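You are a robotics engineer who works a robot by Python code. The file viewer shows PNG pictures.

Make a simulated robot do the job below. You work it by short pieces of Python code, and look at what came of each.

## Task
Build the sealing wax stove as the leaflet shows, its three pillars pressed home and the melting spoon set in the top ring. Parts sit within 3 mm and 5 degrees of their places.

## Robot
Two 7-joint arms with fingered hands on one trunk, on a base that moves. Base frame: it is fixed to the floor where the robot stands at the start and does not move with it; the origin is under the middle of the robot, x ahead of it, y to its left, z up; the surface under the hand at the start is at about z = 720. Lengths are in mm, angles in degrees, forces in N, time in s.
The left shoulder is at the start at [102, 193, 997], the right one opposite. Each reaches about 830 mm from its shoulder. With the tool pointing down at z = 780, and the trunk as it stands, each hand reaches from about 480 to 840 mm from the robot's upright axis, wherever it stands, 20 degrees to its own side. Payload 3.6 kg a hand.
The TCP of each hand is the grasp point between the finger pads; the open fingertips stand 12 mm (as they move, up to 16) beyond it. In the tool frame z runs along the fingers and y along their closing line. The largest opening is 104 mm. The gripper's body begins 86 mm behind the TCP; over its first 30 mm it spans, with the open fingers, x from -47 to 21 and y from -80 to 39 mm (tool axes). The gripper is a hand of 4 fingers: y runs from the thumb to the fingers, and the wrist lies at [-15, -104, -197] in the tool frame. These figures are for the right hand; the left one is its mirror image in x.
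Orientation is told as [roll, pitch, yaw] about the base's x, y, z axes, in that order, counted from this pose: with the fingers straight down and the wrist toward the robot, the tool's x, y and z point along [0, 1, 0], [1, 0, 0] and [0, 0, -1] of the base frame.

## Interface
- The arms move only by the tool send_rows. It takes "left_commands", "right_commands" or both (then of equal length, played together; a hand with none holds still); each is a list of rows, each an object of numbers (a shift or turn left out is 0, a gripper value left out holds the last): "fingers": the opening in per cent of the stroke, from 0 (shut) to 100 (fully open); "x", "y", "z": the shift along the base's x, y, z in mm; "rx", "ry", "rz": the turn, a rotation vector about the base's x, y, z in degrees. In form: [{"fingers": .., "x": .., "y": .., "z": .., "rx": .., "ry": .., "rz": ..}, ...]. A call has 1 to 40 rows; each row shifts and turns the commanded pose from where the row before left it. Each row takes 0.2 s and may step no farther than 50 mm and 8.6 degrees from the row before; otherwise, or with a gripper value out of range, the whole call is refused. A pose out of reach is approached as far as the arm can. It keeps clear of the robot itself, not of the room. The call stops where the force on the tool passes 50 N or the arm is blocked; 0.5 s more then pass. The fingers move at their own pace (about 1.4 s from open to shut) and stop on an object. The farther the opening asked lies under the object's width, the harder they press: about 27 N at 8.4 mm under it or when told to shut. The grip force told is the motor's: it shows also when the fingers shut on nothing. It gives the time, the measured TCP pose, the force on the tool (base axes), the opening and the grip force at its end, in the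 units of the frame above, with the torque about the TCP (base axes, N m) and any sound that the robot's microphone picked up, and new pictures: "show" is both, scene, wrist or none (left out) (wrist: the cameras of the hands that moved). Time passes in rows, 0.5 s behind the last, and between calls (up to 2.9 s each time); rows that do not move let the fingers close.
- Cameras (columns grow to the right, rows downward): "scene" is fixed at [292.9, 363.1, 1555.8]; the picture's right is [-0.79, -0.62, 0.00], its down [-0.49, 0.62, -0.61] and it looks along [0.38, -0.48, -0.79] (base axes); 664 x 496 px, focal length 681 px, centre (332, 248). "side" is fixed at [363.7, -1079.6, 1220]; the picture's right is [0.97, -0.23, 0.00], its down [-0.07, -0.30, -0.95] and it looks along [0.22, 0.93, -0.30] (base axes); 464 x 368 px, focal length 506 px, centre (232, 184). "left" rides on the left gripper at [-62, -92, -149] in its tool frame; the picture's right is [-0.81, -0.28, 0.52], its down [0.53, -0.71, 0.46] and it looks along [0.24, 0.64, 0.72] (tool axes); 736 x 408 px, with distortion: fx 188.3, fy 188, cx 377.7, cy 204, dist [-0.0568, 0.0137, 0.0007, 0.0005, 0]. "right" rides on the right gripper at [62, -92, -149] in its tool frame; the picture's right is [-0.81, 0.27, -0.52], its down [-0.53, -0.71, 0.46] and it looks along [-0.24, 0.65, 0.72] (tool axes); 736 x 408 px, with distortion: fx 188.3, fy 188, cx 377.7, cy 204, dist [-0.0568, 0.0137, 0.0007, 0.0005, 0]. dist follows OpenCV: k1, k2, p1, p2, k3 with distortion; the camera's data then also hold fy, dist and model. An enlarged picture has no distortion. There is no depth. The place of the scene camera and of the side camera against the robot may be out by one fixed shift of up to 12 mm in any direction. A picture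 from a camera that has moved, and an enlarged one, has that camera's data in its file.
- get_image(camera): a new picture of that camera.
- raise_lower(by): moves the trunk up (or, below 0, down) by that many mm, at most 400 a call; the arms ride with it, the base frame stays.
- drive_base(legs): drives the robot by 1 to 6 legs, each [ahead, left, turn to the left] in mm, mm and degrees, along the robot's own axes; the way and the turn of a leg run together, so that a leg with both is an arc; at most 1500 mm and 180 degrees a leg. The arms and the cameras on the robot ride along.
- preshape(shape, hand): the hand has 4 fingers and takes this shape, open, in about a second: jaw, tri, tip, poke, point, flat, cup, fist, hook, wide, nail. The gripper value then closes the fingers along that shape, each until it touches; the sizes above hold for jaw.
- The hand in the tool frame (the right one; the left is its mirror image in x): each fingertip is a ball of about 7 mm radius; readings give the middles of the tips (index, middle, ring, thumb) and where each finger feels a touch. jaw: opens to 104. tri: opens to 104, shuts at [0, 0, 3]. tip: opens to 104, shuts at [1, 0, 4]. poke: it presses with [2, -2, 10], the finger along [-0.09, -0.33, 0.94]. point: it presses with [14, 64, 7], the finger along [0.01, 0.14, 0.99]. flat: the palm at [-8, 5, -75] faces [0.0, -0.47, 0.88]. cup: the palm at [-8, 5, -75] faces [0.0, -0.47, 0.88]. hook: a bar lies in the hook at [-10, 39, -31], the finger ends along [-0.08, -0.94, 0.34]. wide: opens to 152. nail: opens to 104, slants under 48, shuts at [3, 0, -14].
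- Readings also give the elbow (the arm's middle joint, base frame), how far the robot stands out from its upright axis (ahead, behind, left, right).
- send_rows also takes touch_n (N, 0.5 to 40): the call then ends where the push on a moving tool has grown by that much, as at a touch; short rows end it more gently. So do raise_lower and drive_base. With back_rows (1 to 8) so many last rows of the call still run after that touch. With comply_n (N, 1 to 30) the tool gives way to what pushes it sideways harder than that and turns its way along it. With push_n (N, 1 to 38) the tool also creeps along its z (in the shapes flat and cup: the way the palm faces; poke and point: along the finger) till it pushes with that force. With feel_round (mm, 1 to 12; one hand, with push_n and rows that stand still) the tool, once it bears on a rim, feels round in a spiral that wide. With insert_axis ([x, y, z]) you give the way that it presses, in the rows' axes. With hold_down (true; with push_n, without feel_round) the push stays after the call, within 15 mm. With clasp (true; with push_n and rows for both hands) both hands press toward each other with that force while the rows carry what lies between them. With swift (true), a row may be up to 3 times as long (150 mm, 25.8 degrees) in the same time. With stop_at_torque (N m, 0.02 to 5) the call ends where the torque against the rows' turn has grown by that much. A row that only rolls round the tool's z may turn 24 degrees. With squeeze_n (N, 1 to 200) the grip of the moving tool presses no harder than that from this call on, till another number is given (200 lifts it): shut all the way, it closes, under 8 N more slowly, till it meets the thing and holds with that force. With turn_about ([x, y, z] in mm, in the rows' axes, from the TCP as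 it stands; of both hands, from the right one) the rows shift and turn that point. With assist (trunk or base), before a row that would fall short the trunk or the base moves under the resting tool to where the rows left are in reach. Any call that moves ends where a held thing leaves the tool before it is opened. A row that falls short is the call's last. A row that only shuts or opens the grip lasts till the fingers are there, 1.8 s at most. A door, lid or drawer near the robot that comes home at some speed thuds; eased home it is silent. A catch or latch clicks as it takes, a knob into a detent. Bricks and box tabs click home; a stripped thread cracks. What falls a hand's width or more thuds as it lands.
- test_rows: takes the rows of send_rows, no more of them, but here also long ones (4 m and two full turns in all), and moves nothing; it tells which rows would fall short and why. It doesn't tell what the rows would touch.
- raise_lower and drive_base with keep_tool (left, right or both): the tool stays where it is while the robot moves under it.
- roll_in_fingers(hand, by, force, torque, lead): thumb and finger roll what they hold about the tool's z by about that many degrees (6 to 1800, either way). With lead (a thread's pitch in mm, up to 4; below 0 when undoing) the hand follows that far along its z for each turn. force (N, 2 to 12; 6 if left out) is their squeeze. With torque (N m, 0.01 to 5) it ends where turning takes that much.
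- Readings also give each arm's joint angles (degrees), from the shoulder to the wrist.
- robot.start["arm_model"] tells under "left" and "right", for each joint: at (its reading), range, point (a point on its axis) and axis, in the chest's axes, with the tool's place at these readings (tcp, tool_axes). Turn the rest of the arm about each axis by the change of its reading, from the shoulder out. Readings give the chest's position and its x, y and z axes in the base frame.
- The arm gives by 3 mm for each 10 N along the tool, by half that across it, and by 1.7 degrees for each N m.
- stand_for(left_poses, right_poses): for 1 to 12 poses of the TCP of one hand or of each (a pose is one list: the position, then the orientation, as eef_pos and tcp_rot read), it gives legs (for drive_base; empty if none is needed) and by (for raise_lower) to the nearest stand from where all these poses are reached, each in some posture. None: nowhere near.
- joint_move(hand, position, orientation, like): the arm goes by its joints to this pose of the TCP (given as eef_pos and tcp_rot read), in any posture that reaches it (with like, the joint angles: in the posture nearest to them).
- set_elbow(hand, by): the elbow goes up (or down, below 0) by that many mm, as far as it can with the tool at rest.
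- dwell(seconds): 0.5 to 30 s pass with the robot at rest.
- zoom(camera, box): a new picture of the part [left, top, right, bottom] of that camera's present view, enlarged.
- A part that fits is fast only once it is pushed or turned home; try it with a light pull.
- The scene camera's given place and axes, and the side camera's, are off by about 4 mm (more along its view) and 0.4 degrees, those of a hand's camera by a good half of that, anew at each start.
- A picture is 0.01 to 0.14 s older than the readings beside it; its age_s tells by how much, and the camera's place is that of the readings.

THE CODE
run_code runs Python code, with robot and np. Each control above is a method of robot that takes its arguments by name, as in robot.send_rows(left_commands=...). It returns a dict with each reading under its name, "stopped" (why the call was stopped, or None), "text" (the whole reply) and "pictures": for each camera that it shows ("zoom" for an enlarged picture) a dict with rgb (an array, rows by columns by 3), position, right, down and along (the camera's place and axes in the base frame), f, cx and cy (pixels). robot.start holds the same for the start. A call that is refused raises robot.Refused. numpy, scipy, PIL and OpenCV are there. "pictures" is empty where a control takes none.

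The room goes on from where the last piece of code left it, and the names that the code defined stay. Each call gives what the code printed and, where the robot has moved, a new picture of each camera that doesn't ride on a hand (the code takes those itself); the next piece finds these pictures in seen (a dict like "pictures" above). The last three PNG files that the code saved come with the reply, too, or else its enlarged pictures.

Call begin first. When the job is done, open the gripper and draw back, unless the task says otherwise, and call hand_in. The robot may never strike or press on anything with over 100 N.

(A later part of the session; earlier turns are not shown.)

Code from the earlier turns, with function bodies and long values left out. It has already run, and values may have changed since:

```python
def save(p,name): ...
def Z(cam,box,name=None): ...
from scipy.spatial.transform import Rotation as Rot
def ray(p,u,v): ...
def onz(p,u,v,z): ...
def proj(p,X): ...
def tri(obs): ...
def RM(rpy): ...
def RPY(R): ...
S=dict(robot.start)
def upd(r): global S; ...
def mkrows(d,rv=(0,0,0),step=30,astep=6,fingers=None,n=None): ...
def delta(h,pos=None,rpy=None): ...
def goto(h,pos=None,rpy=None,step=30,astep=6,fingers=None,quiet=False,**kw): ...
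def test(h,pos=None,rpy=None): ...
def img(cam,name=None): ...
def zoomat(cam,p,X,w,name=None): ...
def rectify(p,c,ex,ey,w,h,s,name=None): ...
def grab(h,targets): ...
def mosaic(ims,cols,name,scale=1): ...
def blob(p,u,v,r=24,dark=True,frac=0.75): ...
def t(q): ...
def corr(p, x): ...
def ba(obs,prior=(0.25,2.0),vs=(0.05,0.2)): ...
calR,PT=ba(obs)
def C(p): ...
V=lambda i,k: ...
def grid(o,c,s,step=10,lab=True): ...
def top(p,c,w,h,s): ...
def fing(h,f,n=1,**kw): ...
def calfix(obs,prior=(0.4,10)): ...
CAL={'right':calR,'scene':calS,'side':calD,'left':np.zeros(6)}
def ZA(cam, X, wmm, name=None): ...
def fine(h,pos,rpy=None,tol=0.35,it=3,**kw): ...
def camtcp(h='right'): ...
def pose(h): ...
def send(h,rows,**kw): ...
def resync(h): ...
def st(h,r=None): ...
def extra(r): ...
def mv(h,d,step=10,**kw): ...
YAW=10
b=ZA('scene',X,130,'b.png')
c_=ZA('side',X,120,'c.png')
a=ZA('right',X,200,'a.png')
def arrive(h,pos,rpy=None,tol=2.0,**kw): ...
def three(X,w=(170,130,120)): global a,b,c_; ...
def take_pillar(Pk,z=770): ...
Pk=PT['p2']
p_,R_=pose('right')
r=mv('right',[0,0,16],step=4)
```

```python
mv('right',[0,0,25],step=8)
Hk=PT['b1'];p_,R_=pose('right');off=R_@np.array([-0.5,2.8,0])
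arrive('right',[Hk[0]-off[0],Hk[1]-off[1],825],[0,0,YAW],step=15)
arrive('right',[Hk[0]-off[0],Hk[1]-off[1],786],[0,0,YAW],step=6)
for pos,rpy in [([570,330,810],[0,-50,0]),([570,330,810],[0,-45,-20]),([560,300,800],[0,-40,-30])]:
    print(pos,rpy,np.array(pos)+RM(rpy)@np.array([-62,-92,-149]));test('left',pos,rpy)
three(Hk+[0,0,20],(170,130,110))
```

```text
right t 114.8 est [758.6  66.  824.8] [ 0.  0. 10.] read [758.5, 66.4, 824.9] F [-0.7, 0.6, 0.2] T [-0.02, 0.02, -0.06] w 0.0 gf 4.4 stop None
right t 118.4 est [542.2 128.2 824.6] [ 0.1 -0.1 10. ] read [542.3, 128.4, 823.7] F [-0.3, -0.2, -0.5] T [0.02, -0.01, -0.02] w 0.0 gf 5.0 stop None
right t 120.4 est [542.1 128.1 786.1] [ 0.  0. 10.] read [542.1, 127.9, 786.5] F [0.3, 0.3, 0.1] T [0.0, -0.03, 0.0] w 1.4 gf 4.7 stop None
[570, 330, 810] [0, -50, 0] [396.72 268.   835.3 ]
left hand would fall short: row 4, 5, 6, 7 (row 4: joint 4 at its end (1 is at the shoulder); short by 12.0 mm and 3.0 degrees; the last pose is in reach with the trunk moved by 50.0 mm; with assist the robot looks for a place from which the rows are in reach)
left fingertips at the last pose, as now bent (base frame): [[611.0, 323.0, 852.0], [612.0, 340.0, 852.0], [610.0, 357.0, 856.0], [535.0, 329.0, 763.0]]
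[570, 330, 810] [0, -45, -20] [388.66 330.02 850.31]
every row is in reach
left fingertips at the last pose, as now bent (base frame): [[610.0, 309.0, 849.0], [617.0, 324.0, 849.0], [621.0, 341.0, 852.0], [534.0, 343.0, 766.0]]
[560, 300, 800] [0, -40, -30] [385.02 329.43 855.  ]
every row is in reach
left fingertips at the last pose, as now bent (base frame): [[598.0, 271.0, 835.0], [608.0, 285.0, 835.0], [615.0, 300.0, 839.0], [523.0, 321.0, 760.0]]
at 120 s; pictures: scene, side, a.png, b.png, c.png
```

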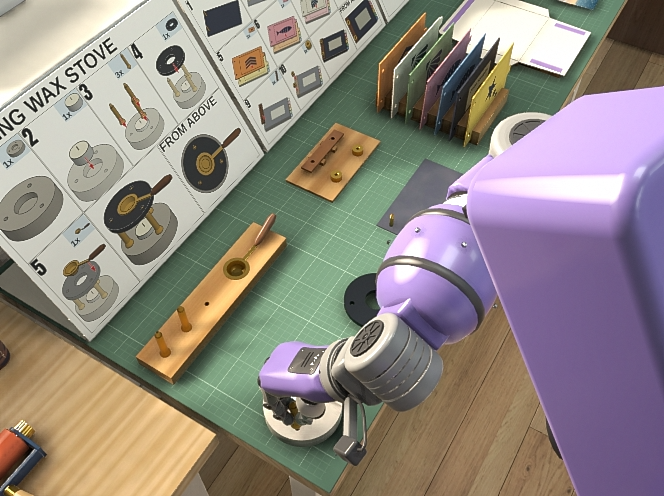

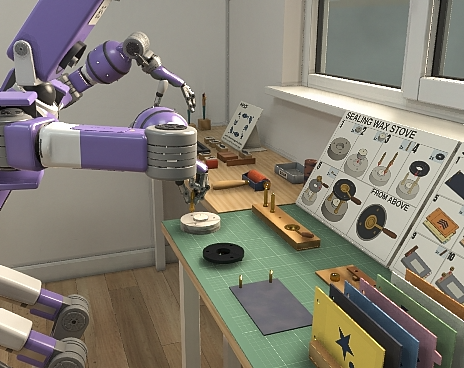

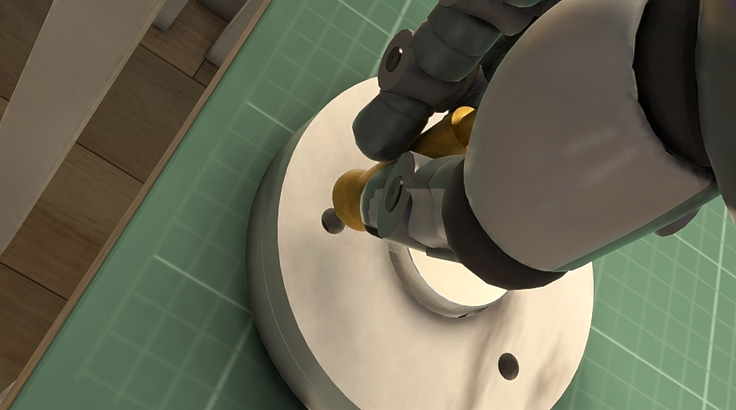

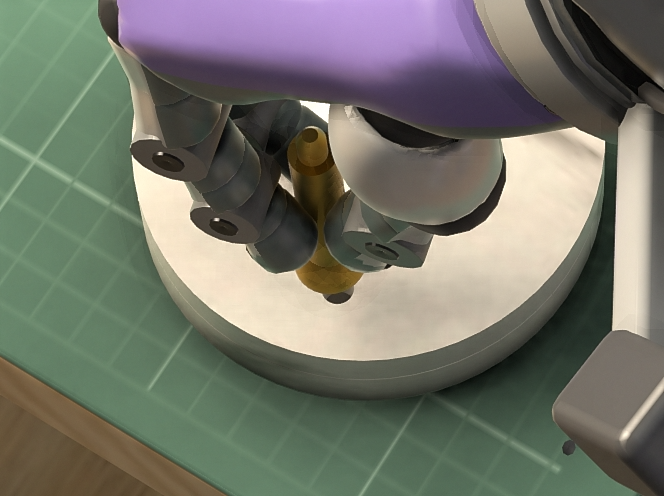

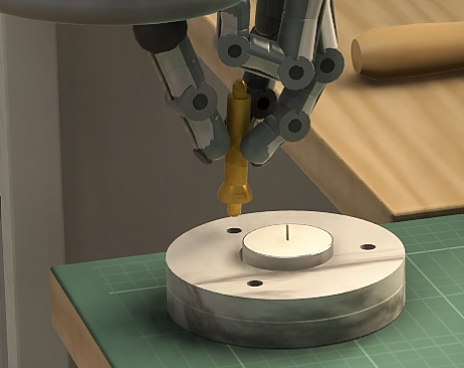

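```python
arrive('left',[570,400,880],[0,-40,-15],step=20,fingers=10,tol=4)
arrive('left',[572,335,825],[0,-45,-15],step=15,touch_n=8,tol=4)
upd(robot.dwell(seconds=0.5))
pl=img('left','a.png');l=ZA('left',Hk+[5,-15,15],170,'b.png');print(l['position'])
```

```text
left t 122.5 est [570.4 399.1 880.1] [  0.1 -40.1 -15.1] read [570.7, 398.4, 880.2] F [0.0, 0.2, 0.4] T [-0.01, 0.01, 0.02] w 11.5 gf 0.0 stop None
left t 126.2 est [572.4 334.5 824.5] [  0.1 -44.9 -15. ] read [573.1, 333.7, 823.8] F [0.0, 0.6, 0.4] T [0.01, -0.03, 0.01] w 10.2 gf 0.0 stop None
[390.3 320.3 865.1]
at 127 s; pictures: scene, side, a.png, b.png
```

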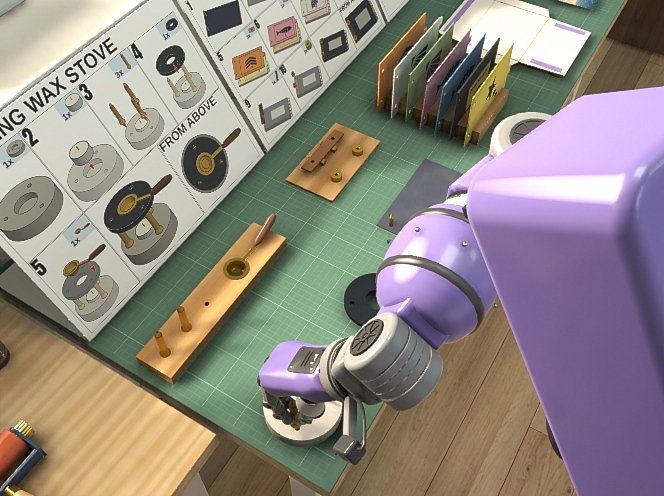

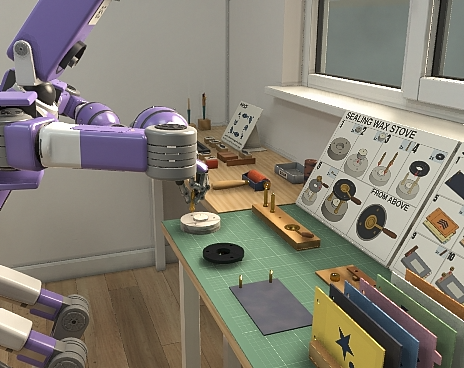

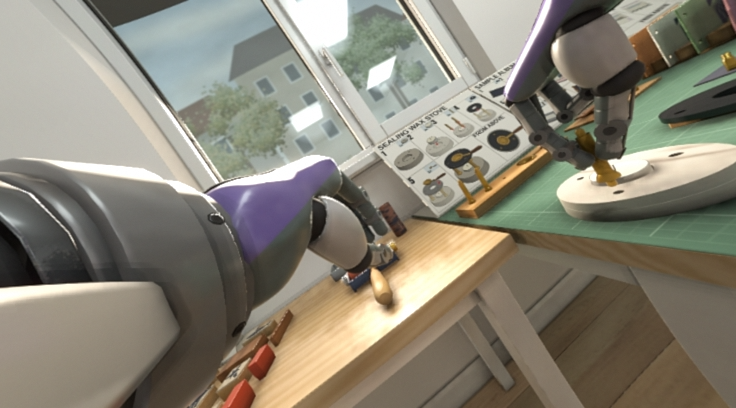

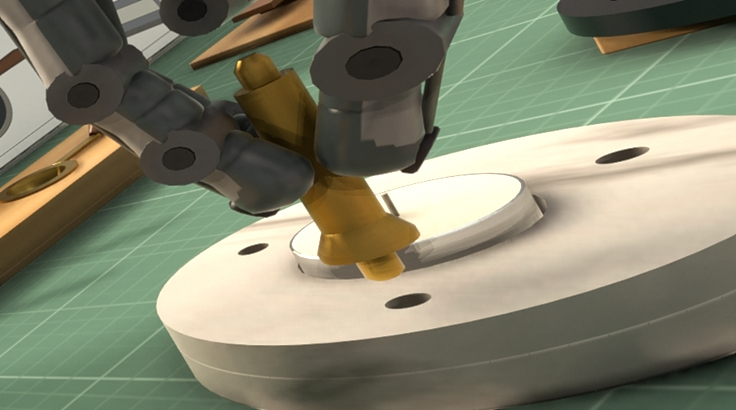

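```python
CAL['left']=calfix([(l,'b1',408,300),(l,'b0',253,248),(l,'b2',623,155)],prior=(0.25,2))
def upright(q,X,w=44,h=76,s=10,zc=30):
    d=q['position']-X;d[2]=0;d/=np.linalg.norm(d);e=np.cross([0,0,1],d)
    o=rectify(q,X+[0,0,zc],e,[0,0,1],w,h,s)
    o=(255*(o/255.)**0.75).astype(np.uint8)
    W=o.shape[1];H=o.shape[0]
    for y in range(0,H,8): o[y:y+3,W//2]=(255,0,0)
    for z in range(0,70,10):
        y=int(H/2-(z-zc)*s)
        if 0<=y<H: o[y,:25]=(255,0,0);o[y,-25:]=(255,0,0)
    return o,e
def look(X,name='a.png',cams=('left','side'),**kw):
    global UE,UQ
    ims=[];UE=[];UQ=[]
    for cam in cams:
        q=ZA(cam,X+[0,0,25],190 if cam=='left' else 110);o,e=upright(q,X,**kw);ims.append(o);UE.append(e);UQ.append(q)
    mosaic(ims,len(ims),name)
def uxy(u0,u1,W=440,s=10):
    # pixel columns in the mosaic -> xy offset from the axis
    return np.linalg.solve(np.array([UE[0][:2],UE[1][:2]]),[(u0-W/2)/s,(u1-1.5*W)/s])
look(Hk);print(UE)
```

```text
[-0.03  0.19 -0.1   2.12 -2.02  3.86] [-0.17 -0.06  0.33  0.13 -0.09 -0.07]
[array([-0.78, -0.62,  0.  ]), array([ 0.99, -0.15,  0.  ])]
at 127 s; pictures: a.png
```

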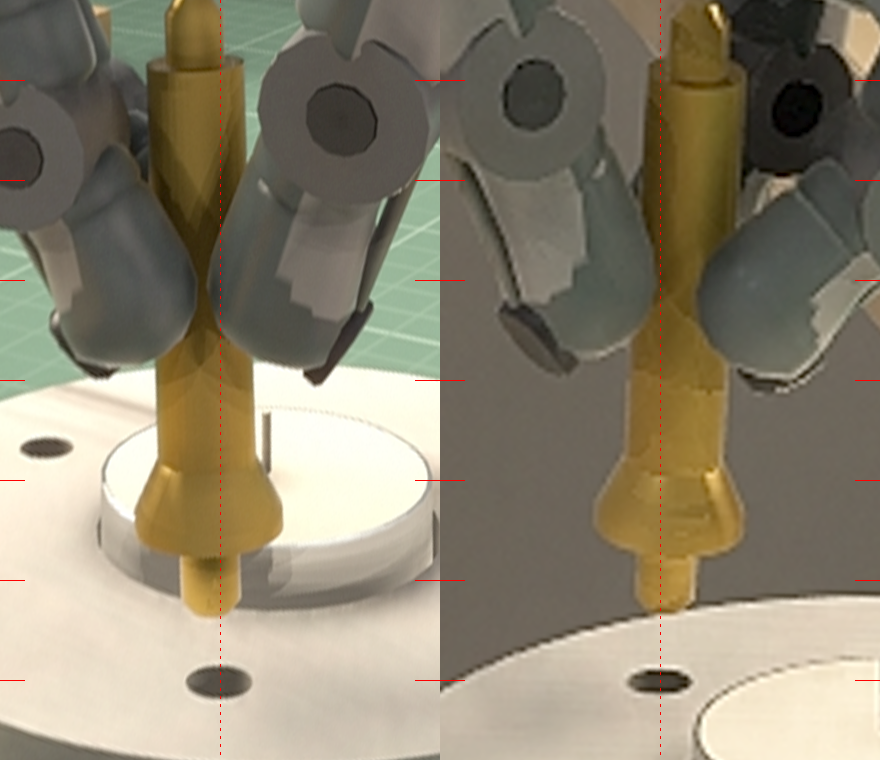

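```python
def align(X,pin,zpin,sh,zsh,dz=0,dotilt=True,hole=(220,660)):
    o=uxy(*hole)
    b0=np.r_[uxy(*pin)-o,zpin];t0=np.r_[uxy(*sh)-o,zsh];ax=(t0-b0)/np.linalg.norm(t0-b0)
    rv=np.cross(ax,[0,0,1]);rv=np.degrees(rv) if dotilt else np.zeros(3)
    p_,R_=pose('right');Rr_=Rot.from_rotvec(rv,degrees=True).as_matrix()
    P0=X+b0;P1=X+[0,0,zpin+dz]
    d=P1+Rr_@(p_-P0)-p_
    print('pin off',b0,'axis',ax,'rv',rv,'d',d)
    send('right',mkrows(d,rv,step=2,astep=1.5)+[{}]);st('right')
align(Hk,(211,665),9,(196,698),61,dz=-4,hole=(219,660))
look(Hk)
```

```text
pin off [0.59 0.55 9.  ] axis [ 0.06 -0.03  1.  ] rv [-1.64 -3.42  0.  ] d [-2.67  0.45 -4.27]
right t 127.8 est [539.6 128.6 781.8] [-2.2 -3.1 10.1] read [540.0, 129.0, 781.4] F [0.9, -0.7, 0.3] T [-0.01, -0.01, 0.01] w 1.4 gf 4.8 stop None
at 128 s; pictures: scene, side, a.png
```

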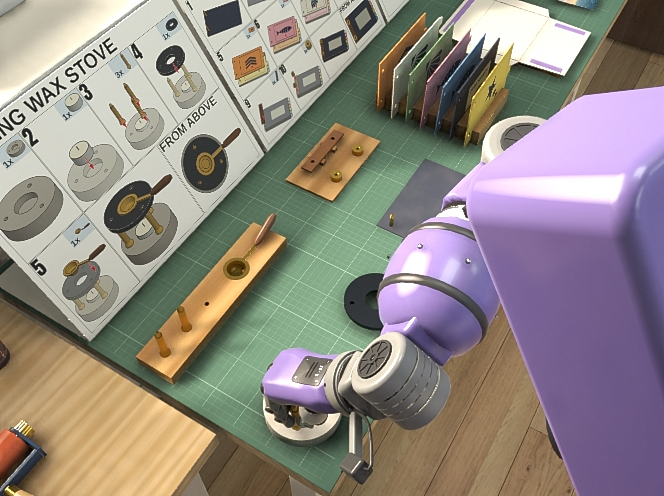

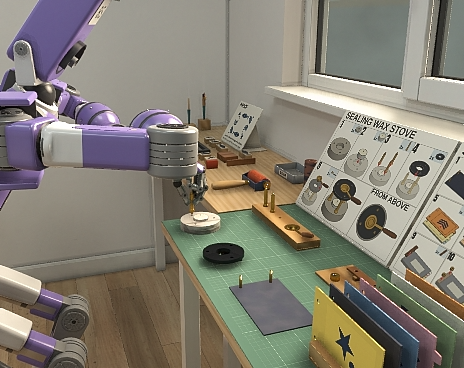

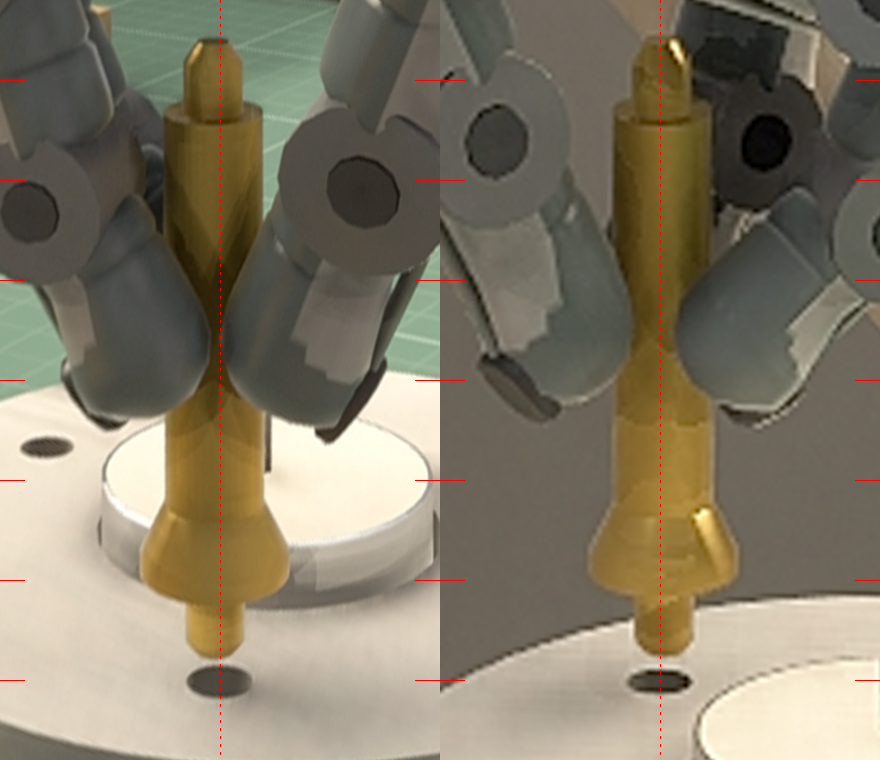

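```python
align(Hk,(215,664),5,(213,663),57,dz=-1.5,hole=(219,660),dotilt=False)
r=mv('right',[0,0,-11],step=0.5,touch_n=3);extra(r)
look(Hk)
```

```text
pin off [0.42 0.11 5.  ] axis [-0.    0.01  1.  ] rv [0. 0. 0.] d [-0.42 -0.11 -1.5 ]
right t 128.4 est [539.1 128.5 780.3] [-2.2 -3.1 10.1] read [538.8, 128.5, 780.5] F [-0.6, -0.2, 0.0] T [-0.02, 0.03, 0.03] w 1.4 gf 4.7 stop None
right t 133.3 est [539.2 128.6 769.5] [-2.2 -3.1 10.1] read [539.6, 129.1, 770.9] F [0.1, 0.2, 2.1] T [0.0, 0.03, 0.05] w 0.0 gf 7.2 stop None
['right_touch: [[2.4, 4.5, 4.2], [-6.2, 5.9, 4.6], -, [-1.9, -1.7, 2.7]]']
at 133 s; pictures: scene, side, a.png
```

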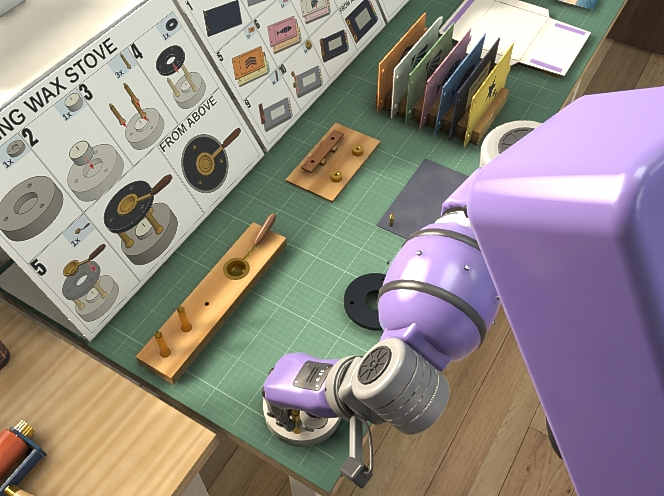

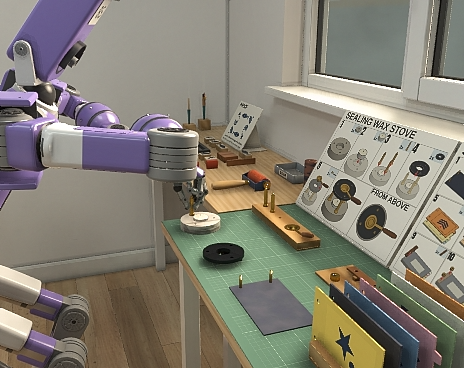

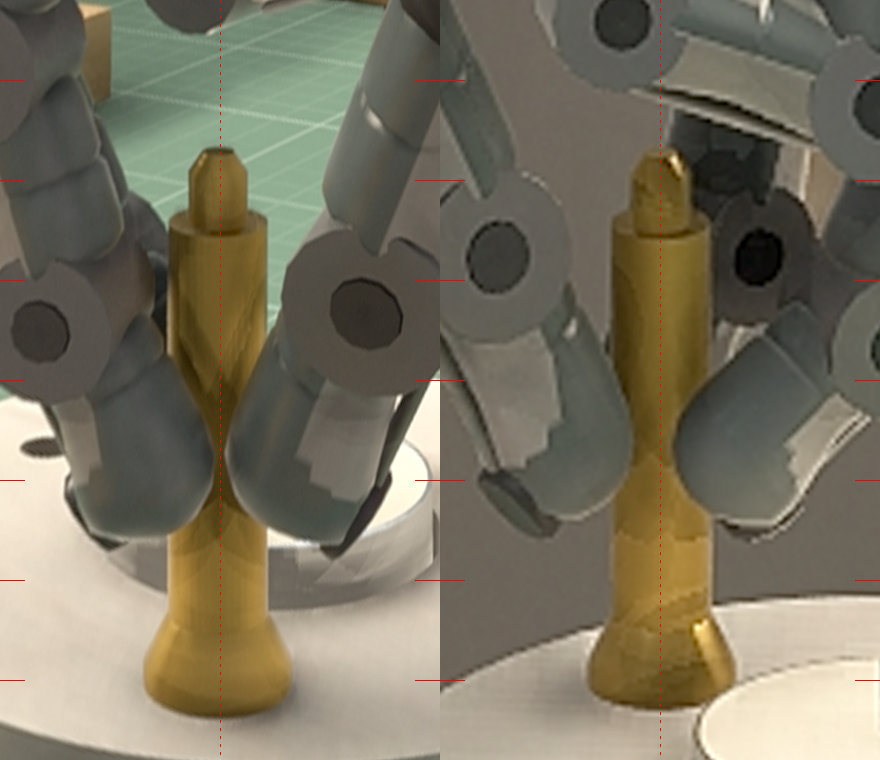

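```python
r=send('right',[{'fingers':0}]+[{}]*3,squeeze_n=18);st('right');extra(r)
for i in range(6):
    r=send('right',mkrows([0,0,-1.0],step=0.5)+[{}]*2);st('right');extra(r)
    if S['right_ft_force'][2]>16: break
look(Hk)
```

```text
right t 134.6 est [539.2 128.6 769.5] [-2.3 -3.1 10.1] read [539.1, 128.9, 769.1] F [-2.1, -2.5, 0.7] T [-0.02, 0.06, 0.0] w 1.0 gf 18.0 stop None
['left_mean force: [-0.18, -0.13, 0.01]', 'right_mean force: [-0.05, -0.83, 1.73]', 'right_touch: [[5.2, 12.5, -12.7], [-4.1, 8.2, -1.3], -, [0.8, 1.9, 2.5]]']
right t 135.9 est [539.1 128.8 768.6] [-2.3 -3.1 10. ] read [538.3, 129.6, 769.0] F [-1.8, -0.7, 2.2] T [-0.01, 0.0, 0.01] w 0.0 gf 18.3 stop None
['left_mean force: [0.14, 0.11, 0.16]', 'right_mean force: [-1.81, -0.48, 1.93]', 'right_touch: [[4.3, 14.2, -11.9], [-4.4, 15.9, -7.0], -, [0.9, 3.9, 0.8]]']
right t 136.9 est [539.1 128.8 767.6] [-2.3 -3.1 10. ] read [538.2, 129.5, 769.0] F [-2.4, 0.9, 2.0] T [-0.02, 0.01, 0.01] w 0.0 gf 17.7 stop None
['left_mean force: [-0.12, 0.15, -0.41]', 'right_mean force: [-2.76, 0.56, 2.82]', 'right_touch: [[2.6, 13.6, -12.0], [-5.9, 15.0, -7.1], -, [0.2, 3.8, 1.4]]']
right t 137.8 est [539.  128.9 766.8] [-2.3 -3.1 10. ] read [538.3, 130.1, 768.6] F [-2.3, -0.8, 3.7] T [0.01, 0.0, 0.01] w 0.0 gf 18.6 stop None
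['left_mean force: [-0.07, -0.11, 0.15]', 'right_mean force: [-3.03, -0.6, 3.73]', 'right_touch: [[3.3, 14.6, -12.2], [-6.5, 13.9, -7.1], -, [0.1, 4.5, 0.8]]']
right t 138.7 est [538.9 129.  766.1] [-2.3 -3.2 10. ] read [538.7, 130.1, 768.5] F [-3.1, -0.3, 5.4] T [0.0, -0.04, -0.01] w 0.0 gf 18.5 stop None
['left_mean force: [-0.14, 0.12, 0.13]', 'right_mean force: [-2.8, -0.12, 5.78]', 'right_touch: [[3.1, 13.0, -12.8], [-6.5, 15.0, -6.8], -, -]']
right t 139.6 est [539.  129.1 765.4] [-2.3 -3.2 10. ] read [539.2, 129.2, 767.9] F [-2.7, -0.4, 5.4] T [-0.02, -0.01, -0.01] w 0.0 gf 17.6 stop None
['left_mean force: [-0.32, -0.05, -0.04]', 'right_mean force: [-3.13, -0.47, 5.5]', 'right_touch: [[2.6, 16.5, -17.6], [-6.4, 15.7, -8.1], -, -]']
right t 140.5 est [539.  129.1 764.7] [-2.3 -3.2 10. ] read [539.7, 129.5, 767.6] F [-4.4, -0.2, 6.8] T [0.01, -0.02, -0.01] w 0.0 gf 17.8 stop None
['left_mean force: [0.23, -0.13, 0.07]', 'right_mean force: [-4.43, -0.02, 7.02]', 'right_touch: [[2.5, 16.9, -20.9], [-5.9, 15.5, -8.0], -, [-0.4, 3.2, 1.0]]']
at 141 s; pictures: scene, side, a.png
```

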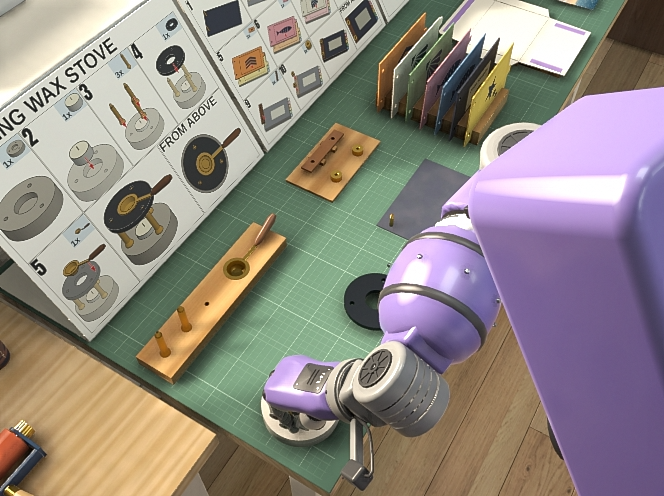

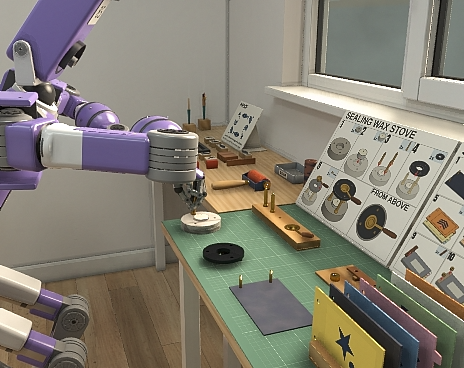

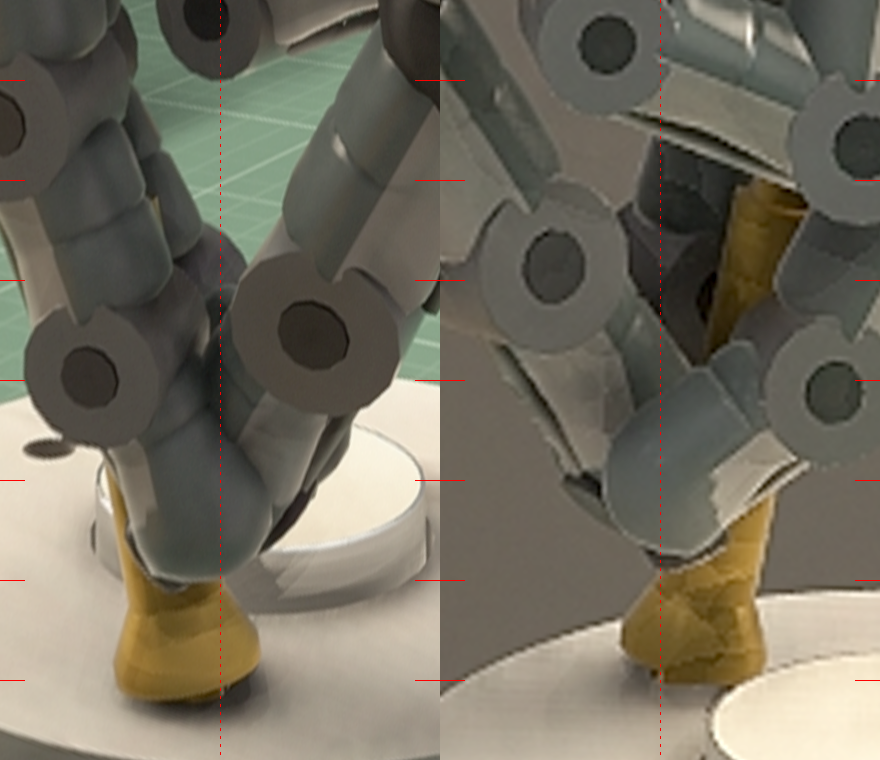

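```python
r=send('right',mkrows([0.5,0,3.5],step=1)+[{}]*2);st('right');extra(r);print(S['right_fingertips'])
X=Hk+[0,0,20]
l=ZA('left',X,190);a=ZA('right',X,150);b=ZA('scene',X,130);c_=ZA('side',X,110)
mosaic([l['rgb'],a['rgb'],b['rgb'],c_['rgb']],2,'a.png')
```

```text
right t 141.8 est [539.4 129.1 768.1] [-2.3 -3.2 10. ] read [538.4, 129.2, 767.4] F [-2.5, 1.4, 1.1] T [0.0, 0.05, 0.01] w 0.0 gf 18.4 stop None
['left_mean force: [-0.05, -0.03, -0.25]', 'right_mean force: [-2.59, 1.1, 1.57]', 'right_touch: [-, [-5.7, 15.9, -8.1], -, -]']
[[7.2, 1.3, 1.4], [-11.6, 0.6, 1.4], [-25.2, -3.4, -65.3], [0.3, 0.4, -0.5]]
at 142 s; pictures: scene, side, a.png
```

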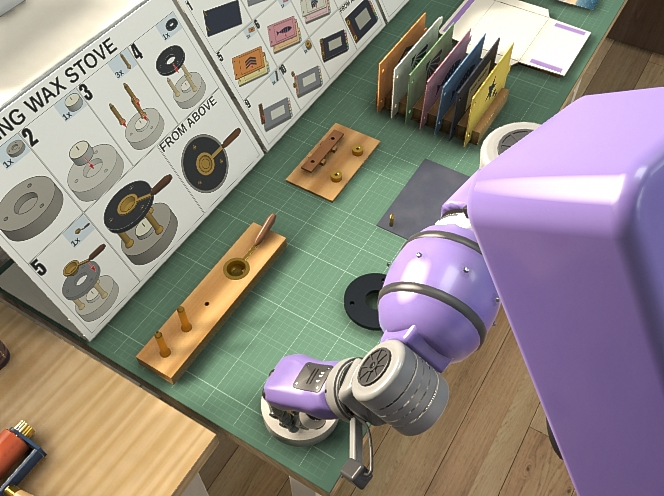

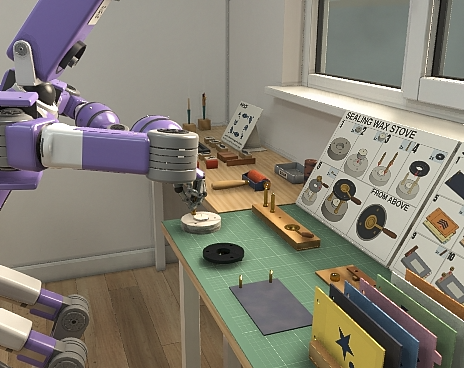

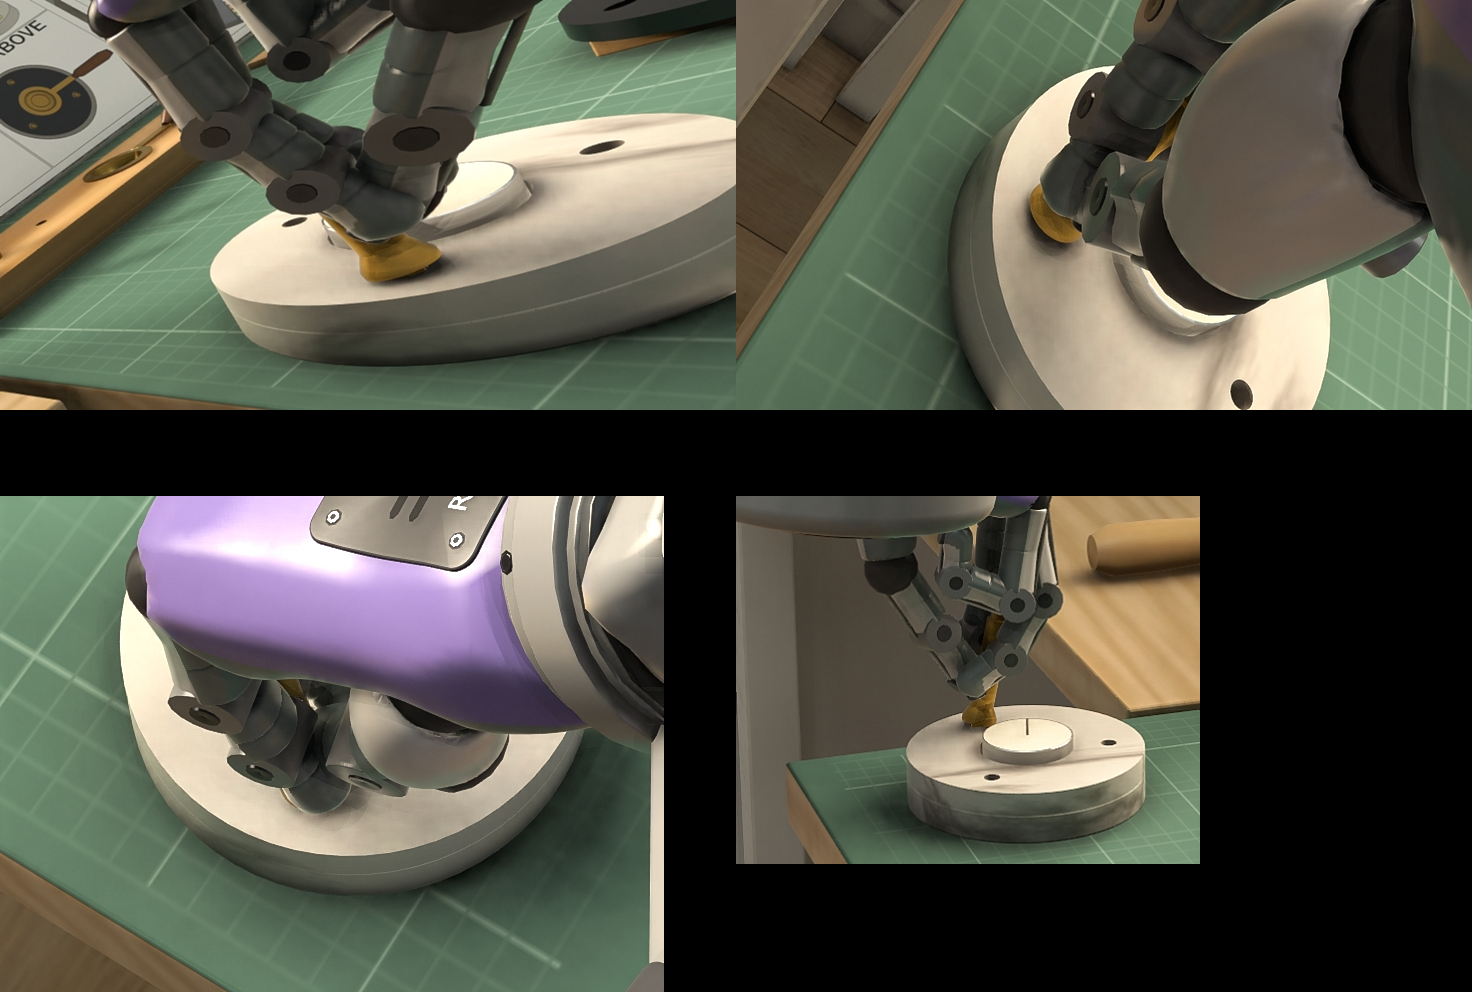

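```python
import re
def MF(r,h='right'):
    return np.array(r.get(h+'_mean force',r[h+'_ft_force']))
def step(d,n=1,**kw):
    r=send('right',mkrows(d,n=n)+[{}]*3,**kw);print(np.array(d),'est',pose('right')[0],'F',MF(r),'gf',S['right_gripper_force'],'touch',r.get('right_touch'),r['stopped'] or '');return r
r=step([0,0,0],squeeze_n=5)
for i in range(3): r=step([-1.5,0.3,0.3],n=2)
print(S['right_fingertips'])
look(Hk)
```

```text
[0 0 0] est [539.37 129.09 768.07] F [-1.91 -0.43  0.89] gf 4.6 touch [[5.2, 13.7, -12.8], [-4.4, 15.4, -8.0], None, None] 
[-1.5  0.3  0.3] est [537.9  128.91 767.81] F [ 0.23 -1.14  0.53] gf 3.5 touch [[5.8, 14.6, -15.5], [-2.3, 16.3, -6.3], None, None] stopped in row 5 (right hand): the held thing left the tool; the commanded pose is now the measured one
[-1.5  0.3  0.3] est [537.14 128.76 767.21] F [ 0.37 -0.68  0.13] gf 5.1 touch [[5.9, 14.8, -16.5], [-3.3, 16.4, -7.4], None, None] 
[-1.5  0.3  0.3] est [535.4  129.37 767.41] F [ 0.27 -0.93  0.64] gf 5.0 touch [[5.6, 15.3, -16.4], [-3.1, 14.8, -6.3], None, None] 
[[7.9, 2.6, 2.2], [-9.4, 3.0, 2.7], [-24.8, -5.3, -64.1], [0.6, -0.6, 0.9]]
at 147 s; pictures: scene, side, a.png
```

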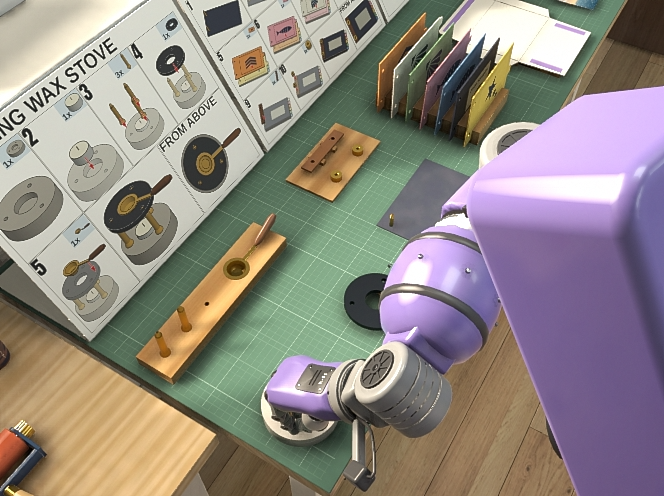

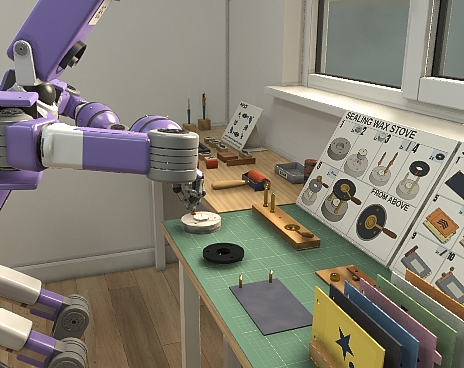

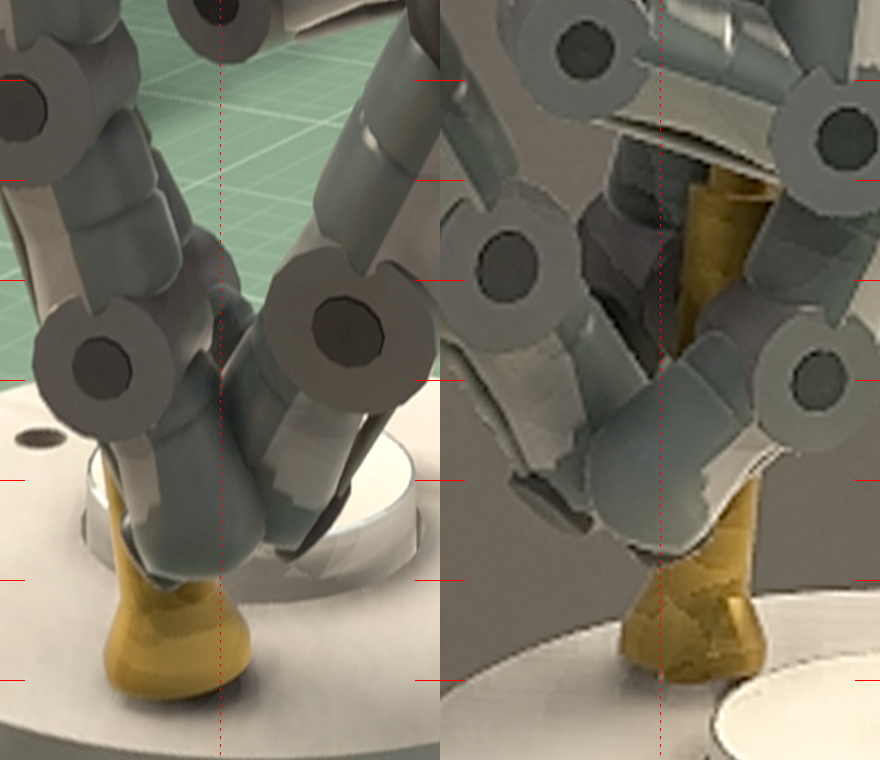

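```python
def fstep(f,d=(0,0,0),n=2):
    r=send('right',mkrows(d,n=n,fingers=f)+[{}]*4);print(f,np.array(d),'F',MF(r),'w',S['right_grip_width'],'tips',S['right_fingertips'],'touch',r.get('right_touch'),r['stopped'] or '');return r
r=fstep(4,(-2,-0.2,-1.0))
look(Hk,'a.png')
r=fstep(9,(-1,-0.1,-0.7))
look(Hk,'b.png')
```

```text
4 [-2.  -0.2 -1. ] F [-1.87 -1.34  1.23] w 4.4 tips [[9.1, 9.0, 3.7], [-9.7, 10.4, 4.4], [-25.0, -6.8, -54.9], [0.6, -10.1, 1.9]] touch [[7.0, 20.3, -8.8], [-3.1, 23.0, -5.7], None, None] 
9 [-1.  -0.1 -0.7] F [-1.84  0.7   2.17] w 9.9 tips [[8.7, 12.8, 4.0], [-9.1, 12.1, 3.6], [-25.0, -6.8, -54.9], [0.2, -13.4, 3.3]] touch [[6.3, 19.8, 6.5], [-2.9, 26.1, -7.3], None, None]
at 150 s; pictures: scene, side, a.png, b.png
```

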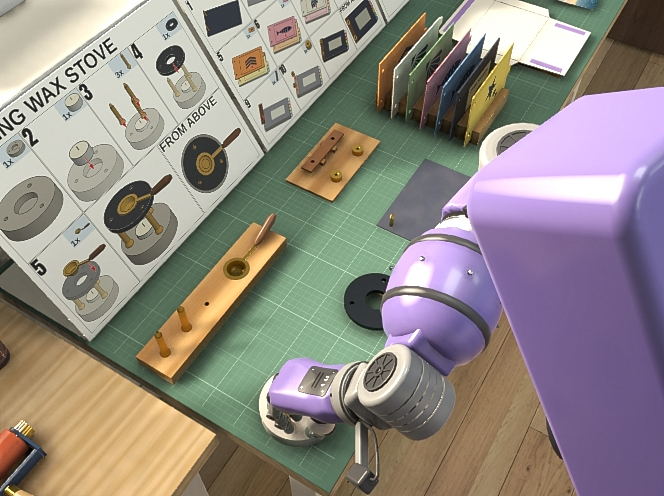

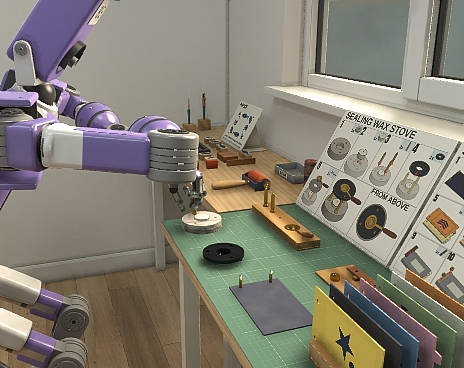

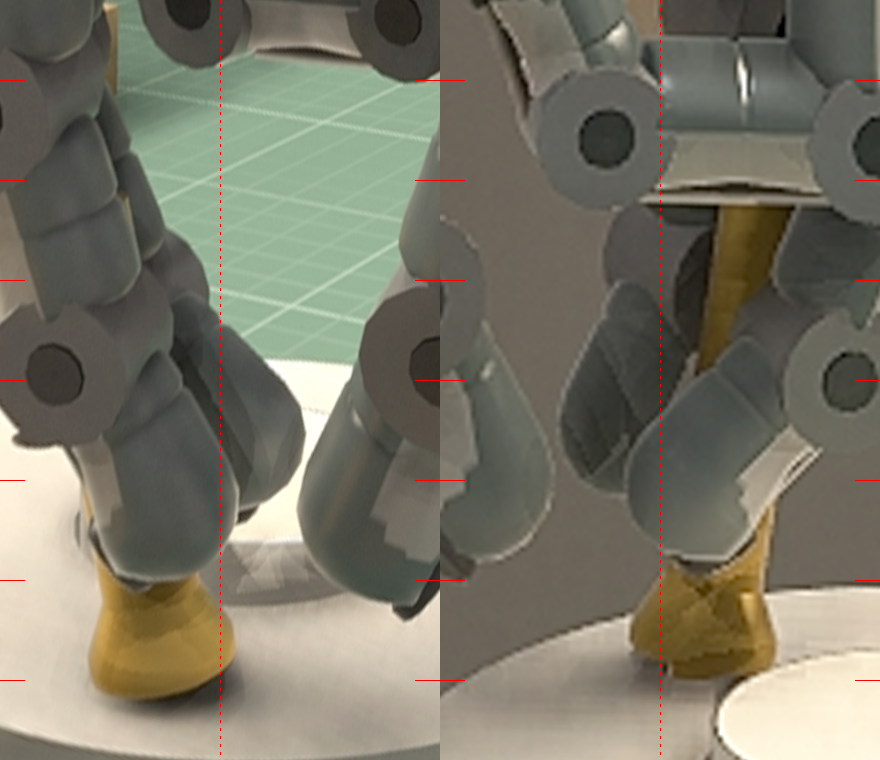

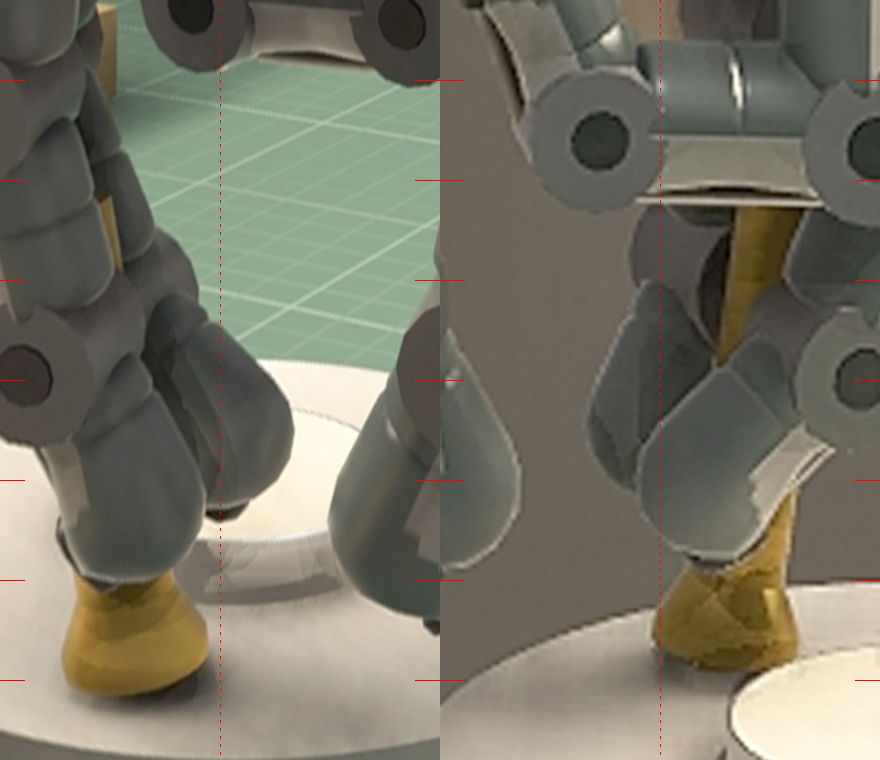

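```python
r=send('right',mkrows([2.5,0.4,0],n=2,fingers=2)+[{}]*3,squeeze_n=5);print(MF(r),S['right_fingertips'],r.get('right_touch'),r['stopped'])
r=send('right',mkrows([2.5,0.4,0],n=2,fingers=0)+[{}]*3,squeeze_n=12);print(MF(r),S['right_fingertips'],r.get('right_touch'),r['stopped'])
r=send('right',[{'fingers':0}]+[{}]*4,squeeze_n=200);print(MF(r),S['right_gripper_force'],S['right_fingertips'],r.get('right_touch'),r['stopped'])
st('right')
look(Hk+[4,1,0],'a.png')
```

```text
[-0.24  1.39  0.18] [[8.0, 9.4, 2.8], [-8.9, 8.2, 1.9], [-24.9, -6.3, -63.8], [-0.2, -4.7, 0.5]] [[6.2, 16.9, 6.3], [-3.9, 22.8, -6.5], None, None] None
[-0.34  0.49 -0.01] [[8.3, 5.9, 2.7], [-9.1, 5.3, 1.9], [-24.5, -4.0, -65.9], [1.3, -1.1, 0.4]] [[7.4, 17.2, -11.2], [-3.0, 19.6, -7.2], None, None] None
[-0.62 -0.44 -0.21] 18.7 [[7.7, 6.1, 3.1], [-8.9, 1.6, 0.8], [-24.4, -4.1, -65.6], [0.8, 4.2, -0.9]] [[6.7, 16.8, -17.4], [-2.9, 17.0, -8.0], None, None] None
right t 153.8 est [537.3 129.8 766.5] [-2.4 -3.2 10. ] read [537.1, 129.7, 766.5] F [-0.7, -1.3, 0.6] T [-0.03, -0.03, -0.02] w 0.0 gf 18.7 stop None
at 154 s; pictures: scene, side, a.png
```

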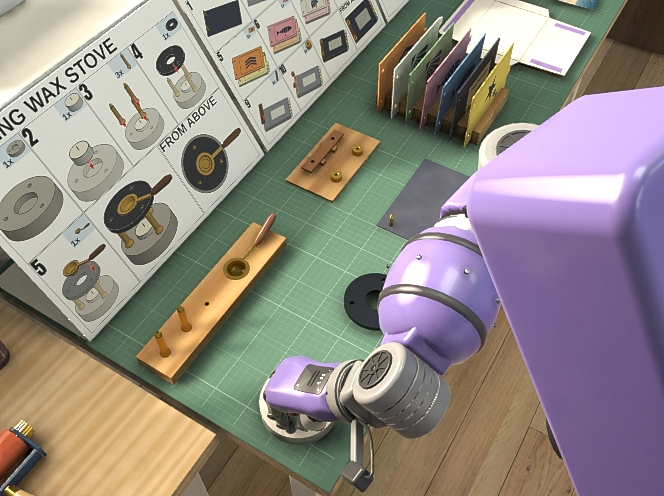

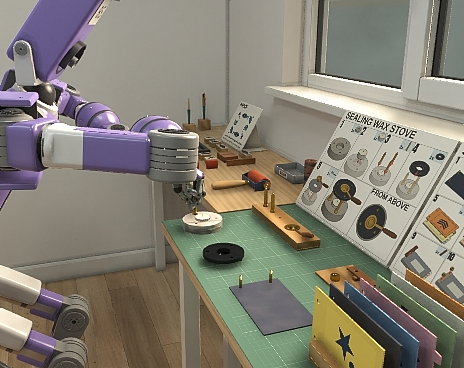

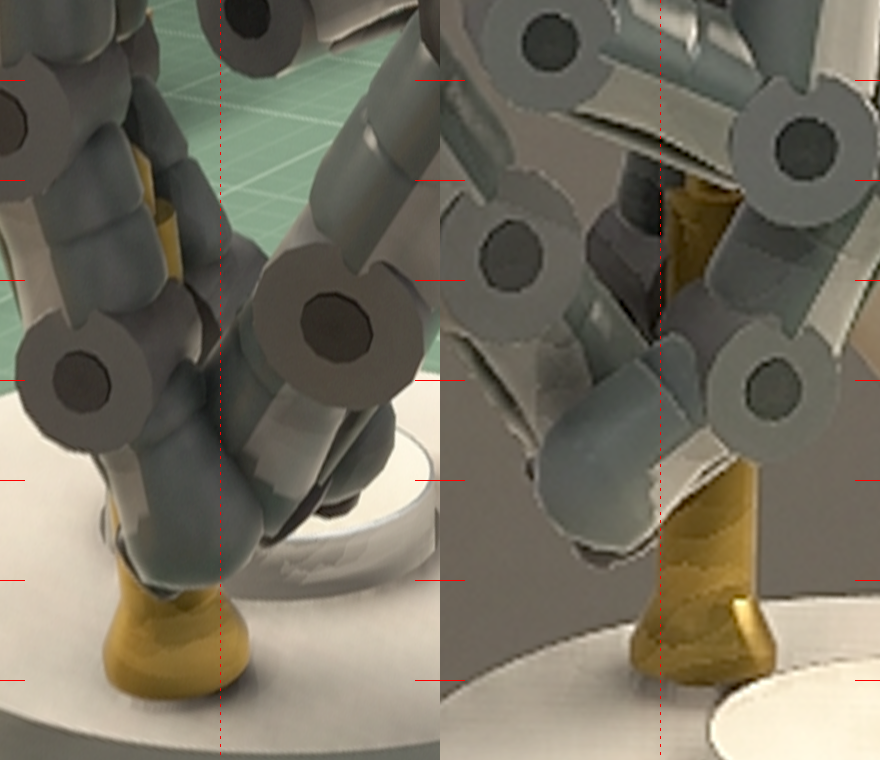

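```python
def step(d,n=1,**kw):
    r=send('right',mkrows(d,n=n)+[{}]*3,**kw);print(np.array(d),'est',pose('right')[0],'read',S['right_eef_pos'],'F',MF(r),'gf',S['right_gripper_force'],'touch',r.get('right_touch'),r['stopped'] or '')
    for l_ in r['text'].split('\n'):
        if not re.match(r'(left_|right_|time|left j|right j|trunk|robot x|stands|chest)',l_): print('   >>',l_)
    return r
r=step([-0.8,0,0],squeeze_n=8)
for i in range(5):
    r=step([0,0,-1.2],n=2)
    if MF(r)[2]>10: break
look(Hk+[8,2,0],'a.png')
```

```text
[-0.8  0.   0. ] est [536.54 129.78 766.46] read [537.1, 129.8, 766.6] F [-0.08 -0.92  0.08] gf 5.5 touch [[7.0, 17.4, -15.9], [-2.9, 16.3, -6.1], None, None] 
[ 0.   0.  -1.2] est [536.77 129.99 765.29] read [538.1, 131.2, 765.5] F [ 0.18 -1.46  2.82] gf 8.2 touch [[8.0, 16.2, -16.1], [-3.6, 14.9, -6.0], None, None] 
[ 0.   0.  -1.2] est [536.74 129.85 764.38] read [536.6, 128.9, 766.3] F [-0.05 -1.52  3.84] gf 7.9 touch [[7.4, 16.0, -14.4], [-3.1, 14.5, -5.7], None, None] 
[ 0.   0.  -1.2] est [536.77 129.92 763.45] read [537.0, 130.5, 765.5] F [ 0.24 -1.58  4.36] gf 7.8 touch [[8.0, 14.5, -15.6], [-3.5, 14.8, -6.2], None, None] 
[ 0.   0.  -1.2] est [536.81 129.95 762.56] read [537.1, 130.2, 765.0] F [ 0.16 -1.28  4.13] gf 7.8 touch [[7.0, 15.3, -13.7], [-3.1, 15.0, -6.0], None, None] 
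[ 0.   0.  -1.2] est [536.74 129.82 761.4 ] read [536.1, 128.7, 761.8] F [ 0.47 -1.22  3.55] gf 8.1 touch [[7.9, 14.7, -14.0], [-3.3, 15.0, -6.5], None, None]
at 161 s; pictures: scene, side, a.png
```

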